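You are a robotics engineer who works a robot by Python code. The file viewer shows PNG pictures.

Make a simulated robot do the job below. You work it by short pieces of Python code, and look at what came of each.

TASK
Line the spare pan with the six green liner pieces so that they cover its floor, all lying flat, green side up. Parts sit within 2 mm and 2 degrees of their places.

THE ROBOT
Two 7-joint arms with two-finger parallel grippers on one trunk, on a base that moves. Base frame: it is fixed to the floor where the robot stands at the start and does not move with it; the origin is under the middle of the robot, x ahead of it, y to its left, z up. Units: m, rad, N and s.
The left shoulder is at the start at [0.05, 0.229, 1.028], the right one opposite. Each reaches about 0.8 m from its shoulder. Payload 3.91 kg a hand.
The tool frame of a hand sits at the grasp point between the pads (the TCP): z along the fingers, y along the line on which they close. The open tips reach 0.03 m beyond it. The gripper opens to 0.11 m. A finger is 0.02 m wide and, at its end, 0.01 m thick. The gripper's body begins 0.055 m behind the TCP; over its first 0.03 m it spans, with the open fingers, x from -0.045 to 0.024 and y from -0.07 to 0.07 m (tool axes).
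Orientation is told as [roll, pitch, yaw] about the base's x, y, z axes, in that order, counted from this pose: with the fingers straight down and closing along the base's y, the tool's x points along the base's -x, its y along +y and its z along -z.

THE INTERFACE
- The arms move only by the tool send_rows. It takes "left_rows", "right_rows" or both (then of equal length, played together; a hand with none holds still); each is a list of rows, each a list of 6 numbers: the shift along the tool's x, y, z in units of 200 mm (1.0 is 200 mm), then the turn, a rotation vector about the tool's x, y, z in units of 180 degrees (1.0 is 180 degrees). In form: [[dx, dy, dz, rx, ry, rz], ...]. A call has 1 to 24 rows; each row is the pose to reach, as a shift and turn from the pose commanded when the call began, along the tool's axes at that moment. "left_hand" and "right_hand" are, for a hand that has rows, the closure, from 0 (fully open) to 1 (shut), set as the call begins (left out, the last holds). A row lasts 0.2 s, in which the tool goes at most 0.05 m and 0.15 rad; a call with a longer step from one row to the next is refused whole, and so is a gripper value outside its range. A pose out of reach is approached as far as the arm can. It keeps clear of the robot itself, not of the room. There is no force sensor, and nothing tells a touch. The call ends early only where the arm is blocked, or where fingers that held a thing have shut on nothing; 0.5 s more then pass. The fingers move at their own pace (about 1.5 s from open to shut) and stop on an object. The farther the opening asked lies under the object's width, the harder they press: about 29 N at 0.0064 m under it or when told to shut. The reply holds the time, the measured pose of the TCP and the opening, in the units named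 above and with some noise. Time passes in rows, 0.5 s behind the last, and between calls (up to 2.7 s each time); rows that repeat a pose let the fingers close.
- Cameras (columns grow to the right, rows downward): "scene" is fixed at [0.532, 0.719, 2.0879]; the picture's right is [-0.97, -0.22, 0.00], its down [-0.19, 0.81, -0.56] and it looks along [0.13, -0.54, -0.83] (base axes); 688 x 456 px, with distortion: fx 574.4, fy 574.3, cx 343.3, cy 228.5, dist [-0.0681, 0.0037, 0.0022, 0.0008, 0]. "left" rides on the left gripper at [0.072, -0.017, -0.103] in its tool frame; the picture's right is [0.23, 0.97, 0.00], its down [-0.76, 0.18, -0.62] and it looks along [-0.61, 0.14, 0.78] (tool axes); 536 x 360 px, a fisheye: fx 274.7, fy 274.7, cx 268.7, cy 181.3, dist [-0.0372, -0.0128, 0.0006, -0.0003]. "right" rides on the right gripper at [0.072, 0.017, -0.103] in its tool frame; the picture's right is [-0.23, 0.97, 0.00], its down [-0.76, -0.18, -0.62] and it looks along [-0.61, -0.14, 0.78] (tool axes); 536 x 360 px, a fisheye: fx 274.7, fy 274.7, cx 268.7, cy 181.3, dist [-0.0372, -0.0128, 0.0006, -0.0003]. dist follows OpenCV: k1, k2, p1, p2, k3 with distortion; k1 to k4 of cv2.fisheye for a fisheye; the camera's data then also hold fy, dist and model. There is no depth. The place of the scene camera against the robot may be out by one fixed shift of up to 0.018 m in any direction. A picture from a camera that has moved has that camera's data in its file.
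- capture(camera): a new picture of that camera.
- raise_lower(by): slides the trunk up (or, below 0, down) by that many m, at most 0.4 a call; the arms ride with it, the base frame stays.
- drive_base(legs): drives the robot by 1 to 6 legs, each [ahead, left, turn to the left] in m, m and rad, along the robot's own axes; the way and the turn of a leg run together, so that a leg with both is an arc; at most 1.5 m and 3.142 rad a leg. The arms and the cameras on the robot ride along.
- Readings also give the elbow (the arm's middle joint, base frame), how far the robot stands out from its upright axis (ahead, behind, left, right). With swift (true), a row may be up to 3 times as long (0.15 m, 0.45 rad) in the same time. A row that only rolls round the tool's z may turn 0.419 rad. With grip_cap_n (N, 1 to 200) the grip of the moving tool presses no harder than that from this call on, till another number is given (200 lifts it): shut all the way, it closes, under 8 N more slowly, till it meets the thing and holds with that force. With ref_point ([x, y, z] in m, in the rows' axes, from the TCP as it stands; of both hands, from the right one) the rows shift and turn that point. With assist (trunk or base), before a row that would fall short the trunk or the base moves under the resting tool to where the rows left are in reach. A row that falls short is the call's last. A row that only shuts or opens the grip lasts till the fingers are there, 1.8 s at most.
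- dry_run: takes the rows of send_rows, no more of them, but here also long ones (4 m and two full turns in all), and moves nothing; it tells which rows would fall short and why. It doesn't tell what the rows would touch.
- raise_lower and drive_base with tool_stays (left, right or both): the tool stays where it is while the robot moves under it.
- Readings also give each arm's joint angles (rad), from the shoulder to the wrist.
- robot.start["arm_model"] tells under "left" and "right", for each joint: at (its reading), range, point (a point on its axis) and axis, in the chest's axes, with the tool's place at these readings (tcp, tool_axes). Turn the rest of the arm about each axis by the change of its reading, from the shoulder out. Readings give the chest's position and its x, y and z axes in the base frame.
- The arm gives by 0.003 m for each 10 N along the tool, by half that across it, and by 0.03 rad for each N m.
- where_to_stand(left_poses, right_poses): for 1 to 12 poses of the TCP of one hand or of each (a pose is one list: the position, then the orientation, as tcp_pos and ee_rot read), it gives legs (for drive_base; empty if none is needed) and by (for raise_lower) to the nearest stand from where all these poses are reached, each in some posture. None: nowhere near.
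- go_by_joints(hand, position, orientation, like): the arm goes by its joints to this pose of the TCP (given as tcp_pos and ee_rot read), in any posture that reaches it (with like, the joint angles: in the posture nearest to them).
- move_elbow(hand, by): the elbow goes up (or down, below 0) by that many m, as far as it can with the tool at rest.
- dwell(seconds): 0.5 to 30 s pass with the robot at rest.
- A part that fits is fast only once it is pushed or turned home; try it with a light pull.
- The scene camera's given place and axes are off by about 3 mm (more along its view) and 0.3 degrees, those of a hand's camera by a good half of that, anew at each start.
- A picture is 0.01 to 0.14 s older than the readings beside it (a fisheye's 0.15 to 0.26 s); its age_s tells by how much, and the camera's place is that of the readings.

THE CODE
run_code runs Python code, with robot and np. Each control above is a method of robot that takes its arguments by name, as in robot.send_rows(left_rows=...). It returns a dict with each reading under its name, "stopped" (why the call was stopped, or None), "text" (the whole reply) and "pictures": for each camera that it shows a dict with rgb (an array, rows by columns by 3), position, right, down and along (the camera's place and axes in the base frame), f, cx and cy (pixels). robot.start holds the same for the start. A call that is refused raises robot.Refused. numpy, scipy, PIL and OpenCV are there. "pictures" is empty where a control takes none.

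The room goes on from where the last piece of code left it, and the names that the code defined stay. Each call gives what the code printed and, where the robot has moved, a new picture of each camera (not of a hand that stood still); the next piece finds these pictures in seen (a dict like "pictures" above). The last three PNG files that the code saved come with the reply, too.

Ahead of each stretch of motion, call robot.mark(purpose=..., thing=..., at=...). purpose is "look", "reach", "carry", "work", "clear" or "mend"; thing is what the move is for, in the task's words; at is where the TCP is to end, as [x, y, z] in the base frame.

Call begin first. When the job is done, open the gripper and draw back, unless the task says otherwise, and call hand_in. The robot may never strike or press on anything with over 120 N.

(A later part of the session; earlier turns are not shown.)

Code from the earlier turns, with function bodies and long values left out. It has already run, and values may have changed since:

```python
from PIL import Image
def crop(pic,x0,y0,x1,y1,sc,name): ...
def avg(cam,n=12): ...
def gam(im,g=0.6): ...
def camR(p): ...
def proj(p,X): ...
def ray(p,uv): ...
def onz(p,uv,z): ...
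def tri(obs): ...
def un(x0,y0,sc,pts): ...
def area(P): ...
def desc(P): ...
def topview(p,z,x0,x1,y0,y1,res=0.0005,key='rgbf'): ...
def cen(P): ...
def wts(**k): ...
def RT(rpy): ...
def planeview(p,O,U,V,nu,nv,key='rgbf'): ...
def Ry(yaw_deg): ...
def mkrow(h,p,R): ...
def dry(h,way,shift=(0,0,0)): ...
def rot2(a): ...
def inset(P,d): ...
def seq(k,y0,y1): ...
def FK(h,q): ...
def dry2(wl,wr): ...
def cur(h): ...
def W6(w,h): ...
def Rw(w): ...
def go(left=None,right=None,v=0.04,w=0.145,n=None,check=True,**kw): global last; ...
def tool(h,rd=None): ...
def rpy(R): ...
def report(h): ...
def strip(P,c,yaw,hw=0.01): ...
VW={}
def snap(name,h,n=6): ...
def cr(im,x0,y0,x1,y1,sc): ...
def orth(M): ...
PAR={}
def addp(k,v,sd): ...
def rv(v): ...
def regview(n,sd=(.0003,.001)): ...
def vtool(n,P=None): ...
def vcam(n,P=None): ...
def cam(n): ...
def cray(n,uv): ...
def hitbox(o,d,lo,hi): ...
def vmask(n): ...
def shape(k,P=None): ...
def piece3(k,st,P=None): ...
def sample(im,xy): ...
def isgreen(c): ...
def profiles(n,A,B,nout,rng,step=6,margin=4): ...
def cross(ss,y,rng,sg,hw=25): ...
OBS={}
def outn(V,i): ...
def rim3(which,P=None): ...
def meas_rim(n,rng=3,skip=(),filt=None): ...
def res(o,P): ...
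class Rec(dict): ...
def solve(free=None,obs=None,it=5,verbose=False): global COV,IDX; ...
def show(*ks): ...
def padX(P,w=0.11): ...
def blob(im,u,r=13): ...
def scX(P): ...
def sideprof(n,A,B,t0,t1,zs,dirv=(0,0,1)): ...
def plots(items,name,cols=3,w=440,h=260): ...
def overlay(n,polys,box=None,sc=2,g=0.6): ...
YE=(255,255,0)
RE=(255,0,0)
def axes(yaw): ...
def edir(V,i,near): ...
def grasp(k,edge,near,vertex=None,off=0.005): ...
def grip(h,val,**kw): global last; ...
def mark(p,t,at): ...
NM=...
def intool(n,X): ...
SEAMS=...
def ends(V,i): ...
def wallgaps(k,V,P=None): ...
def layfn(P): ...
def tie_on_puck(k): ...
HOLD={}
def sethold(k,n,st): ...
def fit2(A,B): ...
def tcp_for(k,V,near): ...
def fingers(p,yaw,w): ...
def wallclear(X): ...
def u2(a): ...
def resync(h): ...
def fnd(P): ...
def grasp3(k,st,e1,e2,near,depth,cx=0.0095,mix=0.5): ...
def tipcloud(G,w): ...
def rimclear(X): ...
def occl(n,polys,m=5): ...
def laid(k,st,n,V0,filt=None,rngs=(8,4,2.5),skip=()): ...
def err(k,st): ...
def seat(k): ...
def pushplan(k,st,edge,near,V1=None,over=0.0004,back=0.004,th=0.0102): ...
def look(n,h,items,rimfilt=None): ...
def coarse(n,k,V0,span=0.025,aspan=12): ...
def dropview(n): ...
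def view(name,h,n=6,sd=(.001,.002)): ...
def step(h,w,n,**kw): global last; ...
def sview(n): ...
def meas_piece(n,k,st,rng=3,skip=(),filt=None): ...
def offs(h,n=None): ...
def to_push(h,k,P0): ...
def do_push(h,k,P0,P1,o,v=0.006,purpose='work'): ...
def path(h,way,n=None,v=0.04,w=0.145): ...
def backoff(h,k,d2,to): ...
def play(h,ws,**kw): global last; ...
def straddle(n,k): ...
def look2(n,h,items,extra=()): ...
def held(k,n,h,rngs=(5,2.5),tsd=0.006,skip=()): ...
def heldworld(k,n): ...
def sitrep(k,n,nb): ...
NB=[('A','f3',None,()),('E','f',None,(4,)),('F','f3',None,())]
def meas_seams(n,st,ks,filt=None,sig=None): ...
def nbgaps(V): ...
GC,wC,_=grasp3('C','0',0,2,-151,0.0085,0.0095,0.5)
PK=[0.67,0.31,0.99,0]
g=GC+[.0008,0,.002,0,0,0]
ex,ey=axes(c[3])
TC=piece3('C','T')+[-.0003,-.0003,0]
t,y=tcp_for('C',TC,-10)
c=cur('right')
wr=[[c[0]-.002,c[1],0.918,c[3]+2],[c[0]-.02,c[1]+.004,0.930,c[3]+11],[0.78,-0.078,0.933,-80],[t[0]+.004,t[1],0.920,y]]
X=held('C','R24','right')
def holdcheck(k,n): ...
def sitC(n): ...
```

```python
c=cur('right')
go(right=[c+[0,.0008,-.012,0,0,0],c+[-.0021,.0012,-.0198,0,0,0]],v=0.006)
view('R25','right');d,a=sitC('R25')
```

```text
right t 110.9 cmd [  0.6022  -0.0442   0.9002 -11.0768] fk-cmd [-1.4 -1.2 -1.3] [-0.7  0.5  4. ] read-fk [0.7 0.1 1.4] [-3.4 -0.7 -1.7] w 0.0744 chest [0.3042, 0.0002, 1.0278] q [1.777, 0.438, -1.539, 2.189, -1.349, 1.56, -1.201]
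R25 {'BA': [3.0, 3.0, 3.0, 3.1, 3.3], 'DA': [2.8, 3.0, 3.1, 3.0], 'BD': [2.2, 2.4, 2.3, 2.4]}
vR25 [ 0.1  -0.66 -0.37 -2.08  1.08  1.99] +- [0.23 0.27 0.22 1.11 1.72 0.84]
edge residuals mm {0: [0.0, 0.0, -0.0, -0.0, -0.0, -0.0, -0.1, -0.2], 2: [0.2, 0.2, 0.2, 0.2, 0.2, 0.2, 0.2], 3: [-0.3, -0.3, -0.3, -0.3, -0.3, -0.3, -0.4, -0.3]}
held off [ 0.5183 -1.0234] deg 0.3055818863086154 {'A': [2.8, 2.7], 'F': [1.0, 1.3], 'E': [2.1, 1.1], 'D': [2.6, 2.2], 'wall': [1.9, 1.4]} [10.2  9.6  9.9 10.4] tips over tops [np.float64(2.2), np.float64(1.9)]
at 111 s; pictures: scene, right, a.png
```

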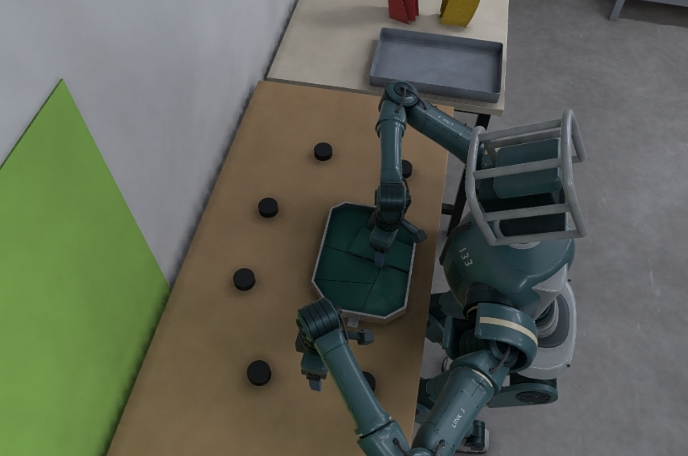

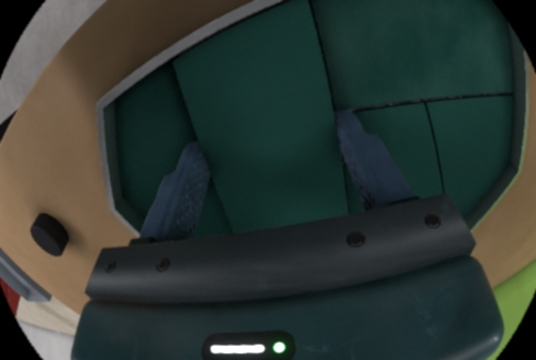

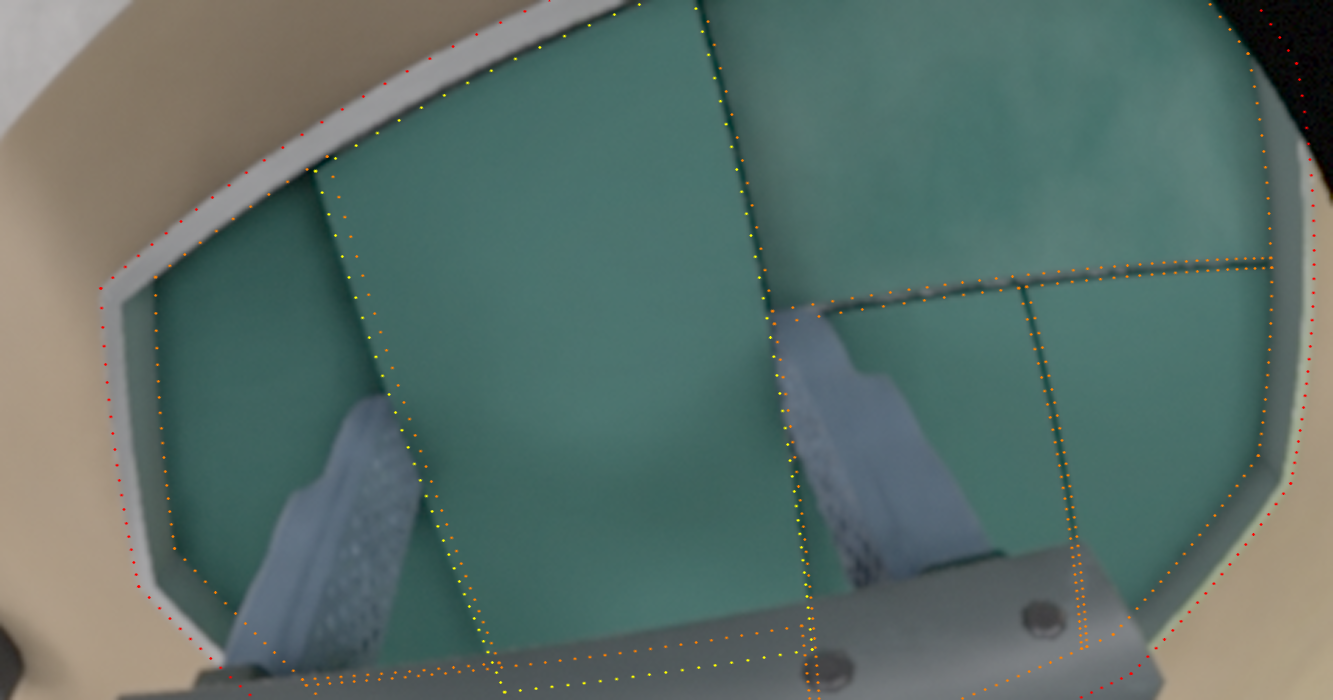

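```python
step('right',cur('right')+[-.0009,.0008,0,-0.15,0,0],2)
view('R26','right');d,a=sitC('R26')
G_=nbgaps(heldworld('C','R26'))
if min(min(G_[k]) for k in 'ADEF')>=1.1 and np.linalg.norm(d)<0.0012:
    mark('clear',NM['C'],cur('right'))
    grip('right',1-0.082/0.11)
    view('R27','right');meas_rim('R27',5);solve(free=['vR27'],obs=[('R27','rim')]);meas_rim('R27',2.5);solve(it=2)
    Image.fromarray(overlay('R27',[(piece3('C','T'),YE)],(0,0,536,280),2.5,.5)).save('a.png')
    crop(gam(VW['R27']['rgbf'],.5),0,0,536,280,2.5,'b.png')
```

```text
right t 111.4 cmd [  0.6013  -0.0434   0.9002 -11.2268] fk-cmd [-1.9 -1.6 -1.6] [-2.   0.3  7.5] read-fk [1.9 1.  0.6] [-2.2 -0.5 -2.6] w 0.0744 chest [0.3041, 0.0003, 1.0278] q [1.777, 0.435, -1.539, 2.192, -1.349, 1.56, -1.196]
R26 {'BA': [3.0, 3.0, 3.0, 3.1, 3.1], 'DA': [2.9, 3.0, 3.1, 3.0], 'BD': [2.2, 2.5, 2.3, 2.3]}
vR26 [ 0.47 -0.51 -0.24 -1.26  0.75 -0.34] +- [0.23 0.25 0.21 1.08 1.63 0.81]
edge residuals mm {0: [-0.0, -0.1, -0.1, -0.1, -0.1, -0.1, -0.2, -0.2], 2: [0.1, 0.3, 0.2, 0.2, 0.2, 0.3, 0.2], 3: [-1.2, -1.1, -1.1, -1.0, -0.9, -1.0, -1.0, -1.0]}
held off [-0.4694 -0.4848] deg 0.21848002142932635 {'A': [2.3, 2.3], 'F': [2.0, 2.4], 'E': [2.3, 1.5], 'D': [2.2, 2.0], 'wall': [0.9, 0.5]} [10.   9.5  9.9 10.3] tips over tops [np.float64(2.1), np.float64(1.8)]
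right t 112.0 cmd [  0.6013  -0.0434   0.9002 -11.2268] fk-cmd [-2.1 -0.4 -1.6] [-1.4  0.5  7.5] read-fk [1.7 0.8 0.2] [-2.8 -0.8 -2.5] w 0.0826 chest [0.3041, 0.0002, 1.0278] q [1.777, 0.431, -1.539, 2.19, -1.349, 1.559, -1.194]
at 112 s; pictures: scene, right, a.png, b.png
```

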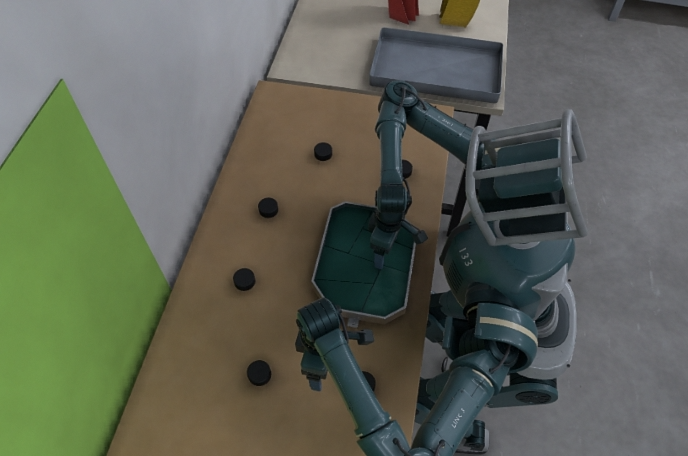

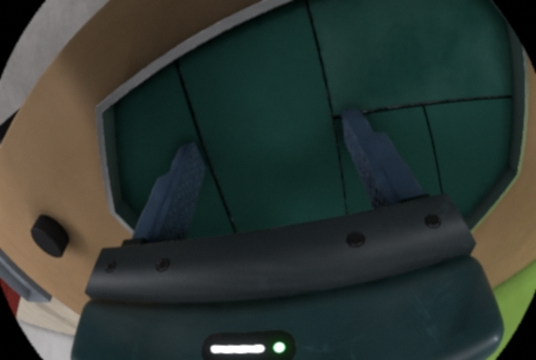

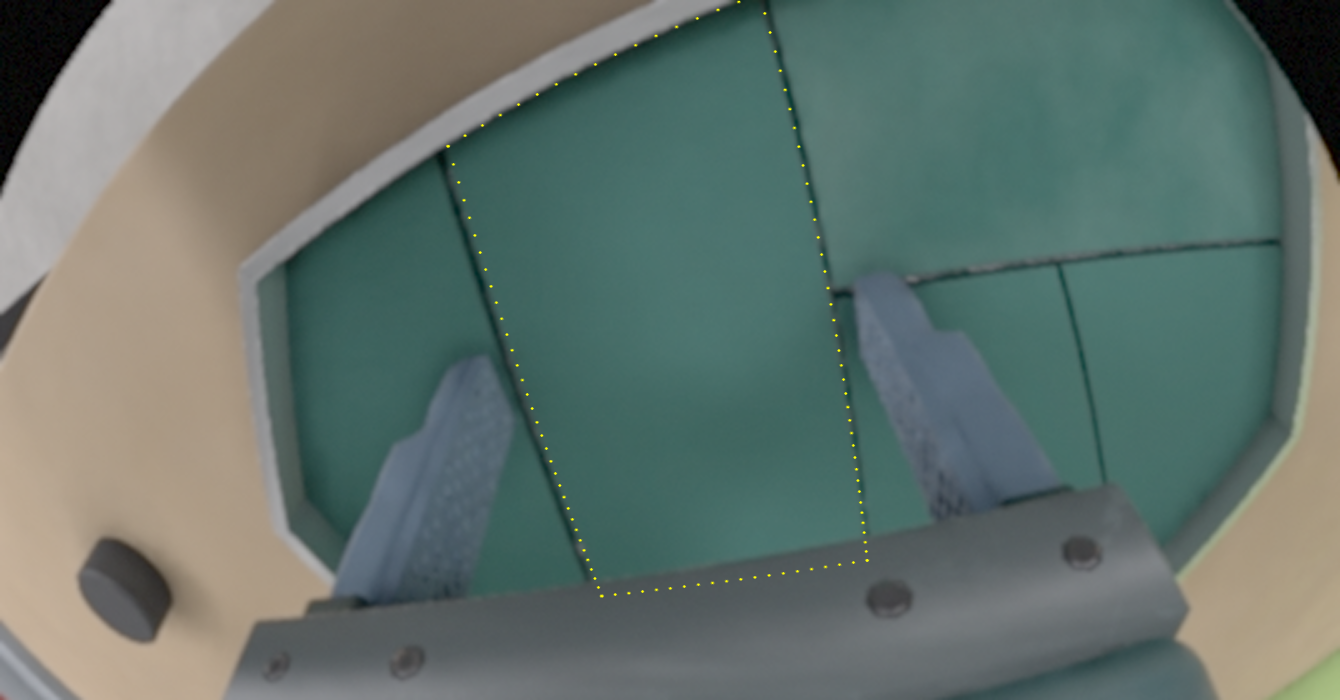

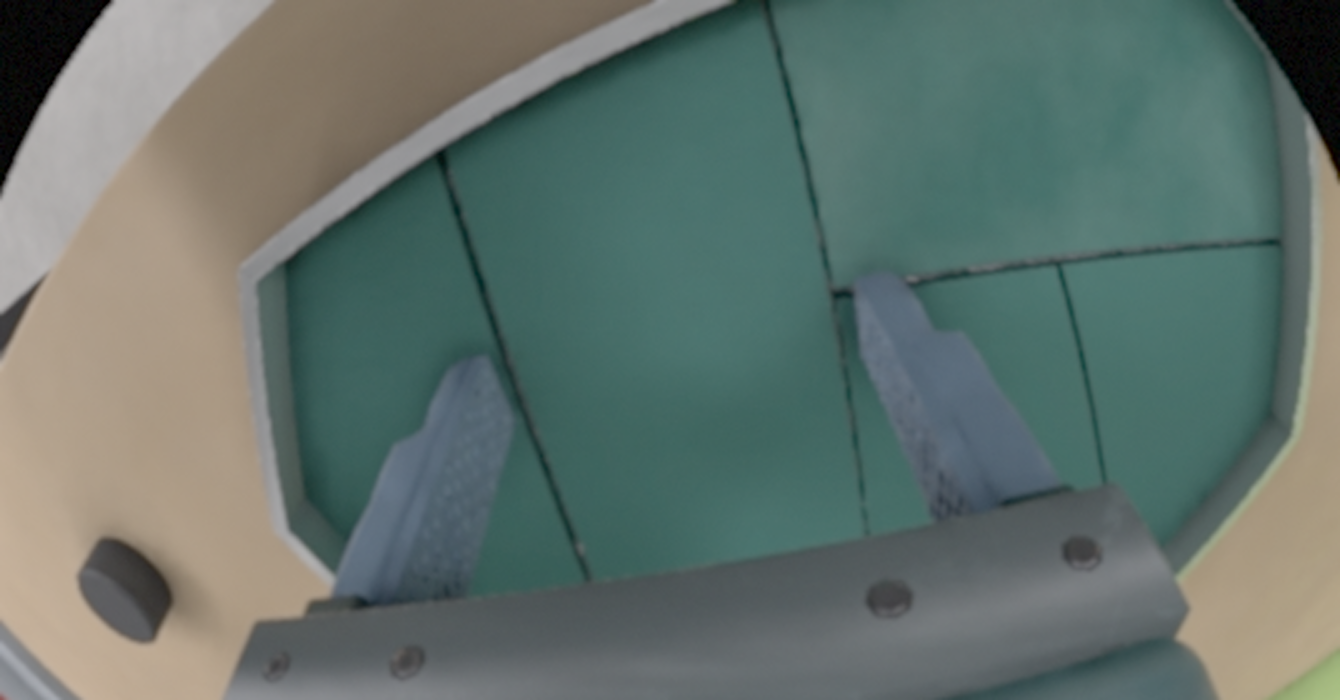

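```python
c=cur('right');UP=[0.595,-0.055,1.03,-10]
mark('clear','spare pan',UP)
play('right',[c+[0,0,.008,0,0,0],c+[0,0,.026,0,0,0]])
go(right=[UP],left=[cur('left')+[0,0,.03,0,0,0]],right_hand=0.0,left_hand=0.0,v=0.03)
view('R28','right',n=12);meas_rim('R28',5);solve(free=['vR28'],obs=[('R28','rim')]);meas_rim('R28',2.5)
th,tt=fit2(shape('C'),piece3('C','T'));addp('pCz',[*tt,th],[.003,.003,.03])
for _ in range(2):
    meas_seams('R27','z','ABCDE');meas_seams('R28','z','ABCDEF');solve(it=3)
for k in 'ABCDEF':
    err(k,'z');print('   largest corner shift mm',round(np.linalg.norm(piece3(k,'z')-piece3(k,'T'),axis=1).max()*1e3,2))
show('gap','pCz','pFz')
q=cam('R28');Image.fromarray(gam(topview(q,PAR['zlay'][0],0.51,0.78,-0.18,0.17,0.00028),.5)).save('a.png')
sview('S4');crop(gam(VW['S4']['rgbf'],.5),295,190,435,335,7,'b.png')
```

```text
right t 112.8 cmd [  0.6013  -0.0434   0.9262 -11.2268] fk-cmd [-0.9 -1.4 -1.3] [-1.5 -0.5  5.5] read-fk [1.3 0.7 0. ] [-2.6  0.3 -0.6] w 0.0826 chest [0.3041, 0.0002, 1.0278] q [1.819, 0.435, -1.487, 2.166, -1.279, 1.6, -1.208]
left t 114.5 cmd [ 0.67  0.31  1.02 -0.  ] fk-cmd [ 0.  -0.3 -0.8] [ 0.3  0.1 -1.6] read-fk [0.9 1.  2.2] [-0.3  1.9 -1.4] w 0.1097 chest [0.305, -0.0, 1.0291] q [2.136, 1.178, -1.625, 1.957, -1.18, 1.916, -2.3]
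right t 114.5 cmd [  0.595  -0.055   1.03  -10.   ] fk-cmd [-2.1 -1.4 -3.5] [-4.2  5.8  1.8] read-fk [1.8 0.7 1.6] [ 1.9 -1.4 -0.2] w 0.1101 chest [0.305, -0.0, 1.0291] q [1.988, 0.45, -1.316, 2.044, -1.021, 1.766, -1.272]
R27 {'BA': [2.9, 2.9, 3.0, 3.1, 3.2], 'DA': [2.9, 3.1, 3.0], 'AC': [1.9, 1.9, 1.9, 1.8, 1.9, 1.9, 2.0], 'BD': [2.5, 2.2, 2.4, 2.3], 'CE': [3.2, 3.0, 2.9, 2.7, 2.7, 2.7, 2.6, 2.6], 'CD': [2.3, 2.4]}
R28 {'BA': [3.6, 3.9, 3.8, 3.7], 'DA': [3.8, 3.8, 3.9], 'AC': [0.9, 2.6, 3.1], 'BD': [1.2, 1.2], 'CF': [1.0, 1.0, 1.2, 0.9], 'EF': [0.8, 1.0, 0.9], 'CE': [4.2, 4.2, 4.2, 4.0, 4.0, 3.8, 3.7, 3.7], 'FD': [4.5, 4.9], 'CD': [1.0, 0.9, 3.1, 0.8]}
R27 {'BA': [2.9, 2.9, 3.0, 3.1, 3.2], 'DA': [2.9, 3.1, 3.0], 'AC': [1.9, 1.9, 1.9, 1.8, 1.9, 1.8, 2.0], 'BD': [2.5, 2.2, 2.4, 2.3], 'CE': [3.2, 3.0, 2.9, 2.6, 2.7, 2.7, 2.6, 2.6], 'CD': [2.3, 2.4]}
R28 {'BA': [3.6, 3.9, 3.8, 3.7], 'DA': [3.8, 3.8, 3.9], 'AC': [0.9, 2.6, 3.1], 'BD': [1.2, 1.2], 'CF': [1.0, 1.0, 1.2, 0.9], 'EF': [0.8, 1.0, 0.9], 'CE': [4.2, 4.2, 4.2, 4.1, 4.0, 3.8, 3.6, 3.7], 'FD': [4.5, 4.9], 'CD': [1.0, 0.9, 3.1, 0.8]}
A z centre off [-1.14  0.48] deg 0.14 wall gaps [ 0.3 -0.2  0.2  0.1  0.7  0.5]
   largest corner shift mm 1.44
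B z centre off [0.59 1.25] deg 0.08 wall gaps [ 0.6  0.5  0.  -0.  -0.2 -0.1]
   largest corner shift mm 1.49
C z centre off [ 0.32 -0.  ] deg 0.24 wall gaps [1.7 1.3]
   largest corner shift mm 0.6
D z centre off [0.53 0.41] deg 0.06 wall gaps [0.8 0.6]
   largest corner shift mm 0.75
E z centre off [-0.4  -1.43] deg -0.1 wall gaps [-0.3 -0.2 -0.3  0.   0.8  0.8]
   largest corner shift mm 1.59
F z centre off [ 0.07 -1.32] deg 0.71 wall gaps [ 2.1  0.7  0.2 -0.3  0.  -0.7]
   largest corner shift mm 2.2
gap [1.21 1.25] +- [0.24 0.17]
pCz [ 604.    -51.31 2445.25] +- [0.86 0.83 1.6 ]
pFz [  718.39   -93.33 -1298.44] +- [0.59 0.6  2.79]
at 115 s; pictures: scene, right, left, a.png, b.png
```

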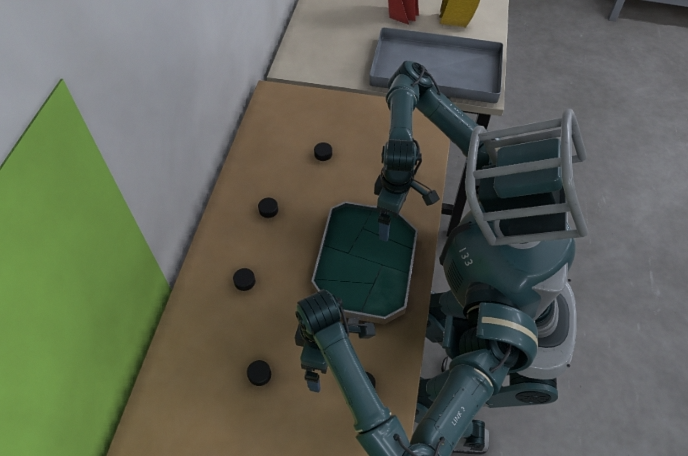

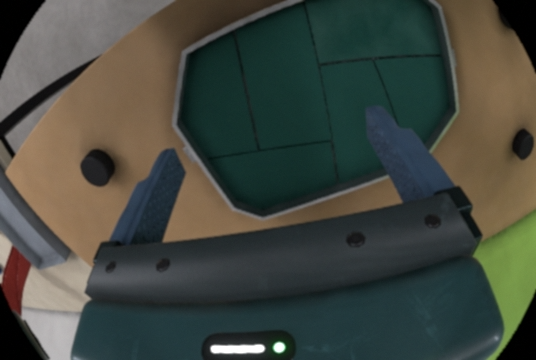

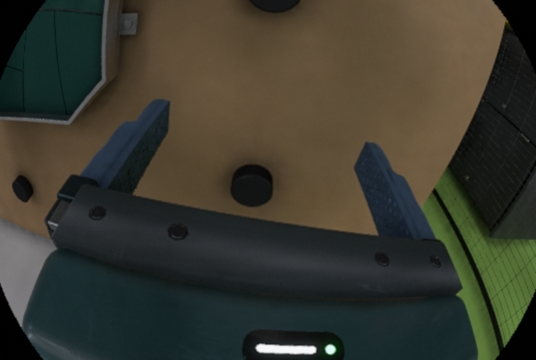

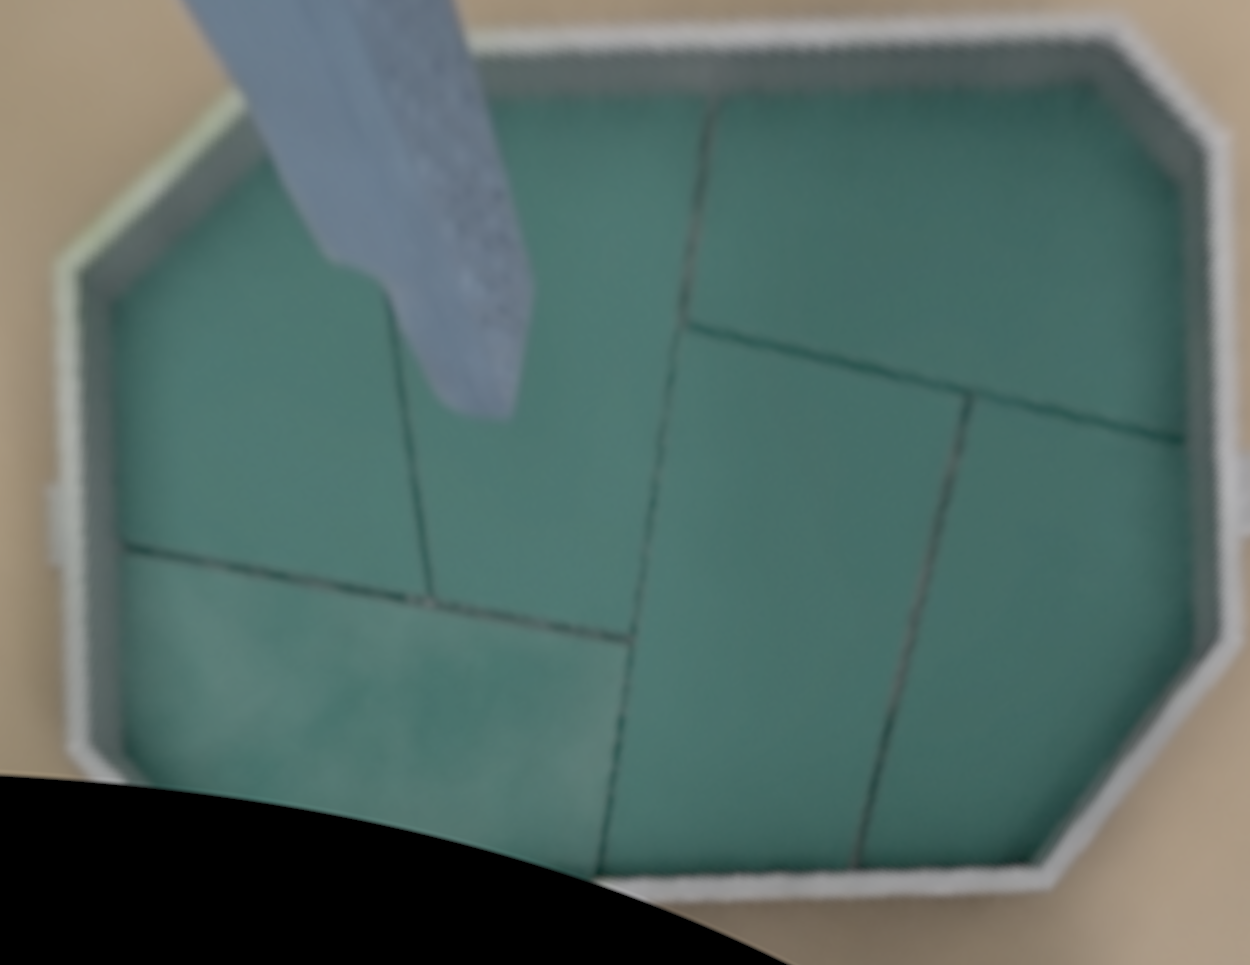

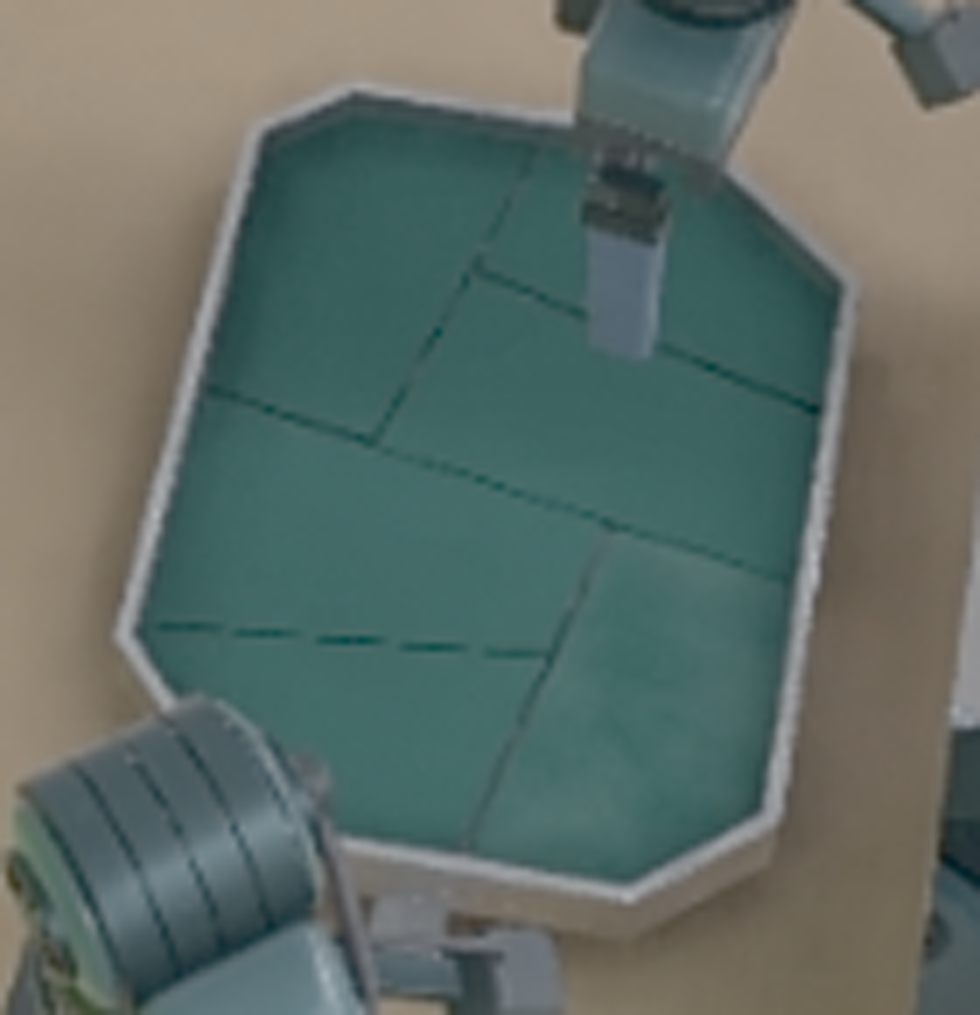

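```python
for k in 'ABCDEF': OBS.pop(('R28',k,'seam'),None)
def centre_obs(n):
    L=[]
    for a,i,b,j in SEAMS:
        Va,Vb=piece3(a,'z'),piece3(b,'z');A0,A1=ends(Va,i);B0,B1=ends(Vb,j);e=(A1-A0)/np.linalg.norm(A1-A0);no=outn(Va,i)
        lo=max(0,(B1-A0)@e)+.005;hi=min((A1-A0)@e,(B0-A0)@e)-.005;U=[]
        for x,u,nn,ss,pr in profiles(n,A0+e*lo+no*.0012,A0+e*hi+no*.0012,no,2,step=8,margin=1):
            if VW[n]['dist_ok'][int(u[1]+.5),int(u[0]+.5)]<9: continue
            y=(pr[:,1]+pr[:,2])/2-0.9*pr[:,0];y=np.linspace(y[:8].mean(),y[-8:].mean(),len(y))-y
            if y.max()<4: continue
            w=np.maximum(y-.3*y.max(),0);U.append(u+nn*(w@ss)/w.sum())
        if U: L.append((a,i,b,j,cray(n,U)))
    def fn(P):
        c,R=vcam(n,P);o=[]
        for a,i,b,j,r_ in L:
            d=r_@R.T;X=c+d*((P['zlay'][0]-c[2])/d[:,2])[:,None];Va,Vb=piece3(a,'z',P),piece3(b,'z',P)
            o.append(((X-Va[i])@outn(Va,i)-(X-Vb[j])@outn(Vb,j))/2/0.0003)
        return np.concatenate(o)
    OBS[n,'centres']=dict(t='fn',fn=fn)
centre_obs('R28')
OBS['nopen']=dict(t='fn',fn=lambda P:np.concatenate([np.minimum(wallgaps(k,piece3(k,'z',P),P),0) for k in 'ABCDEF'])/0.0001)
solve(it=6);print(np.sqrt(np.mean(res(OBS['R28','centres'],PAR)**2)))
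for k in 'ABCDEF':
    err(k,'z');print('   largest corner shift mm',round(np.linalg.norm(piece3(k,'z')-piece3(k,'T'),axis=1).max()*1e3,2))
show('gap')
q=cam('S4')
for k,u in dict(A=(323,150),B=(403,168),C=(268,206),D=(244,278),E=(259,372),F=(363,383)).items(): print(k,'puck vs start',np.round((onz(q,u,0.873)[0,:2]-cen(piece3(k,'0')[:,:2]))*1e3))
```

```text
0.27916228164359946
A z centre off [-1.13  0.42] deg 0.17 wall gaps [0.5 0.  0.4 0.3 1.  0.7]
   largest corner shift mm 1.45
B z centre off [0.55 1.25] deg 0.1 wall gaps [0.8 0.8 0.2 0.2 0.1 0.1]
   largest corner shift mm 1.5
C z centre off [-0.45  0.  ] deg 0.14 wall gaps [1.1 0.8]
   largest corner shift mm 0.6
D z centre off [0.5  0.42] deg 0.07 wall gaps [1.  0.8]
   largest corner shift mm 0.75
E z centre off [-0.3  -1.33] deg -0.03 wall gaps [0.1 0.1 0.1 0.3 1.1 1.1]
   largest corner shift mm 1.4
F z centre off [ 0.5  -1.12] deg 0.41 wall gaps [ 1.5  0.7  0.3 -0.   0.4 -0. ]
   largest corner shift mm 1.8
gap [1.42 1.33] +- [0.18 0.17]
A puck vs start [-3.  4.]
B puck vs start [-2.  6.]
C puck vs start [-3.  3.]
D puck vs start [-3.  2.]
E puck vs start [-3.  2.]
F puck vs start [0. 1.]
at 115 s; pictures: none, as the robot has not moved
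```

Request:
hand_in()

```text
Handed in.
```

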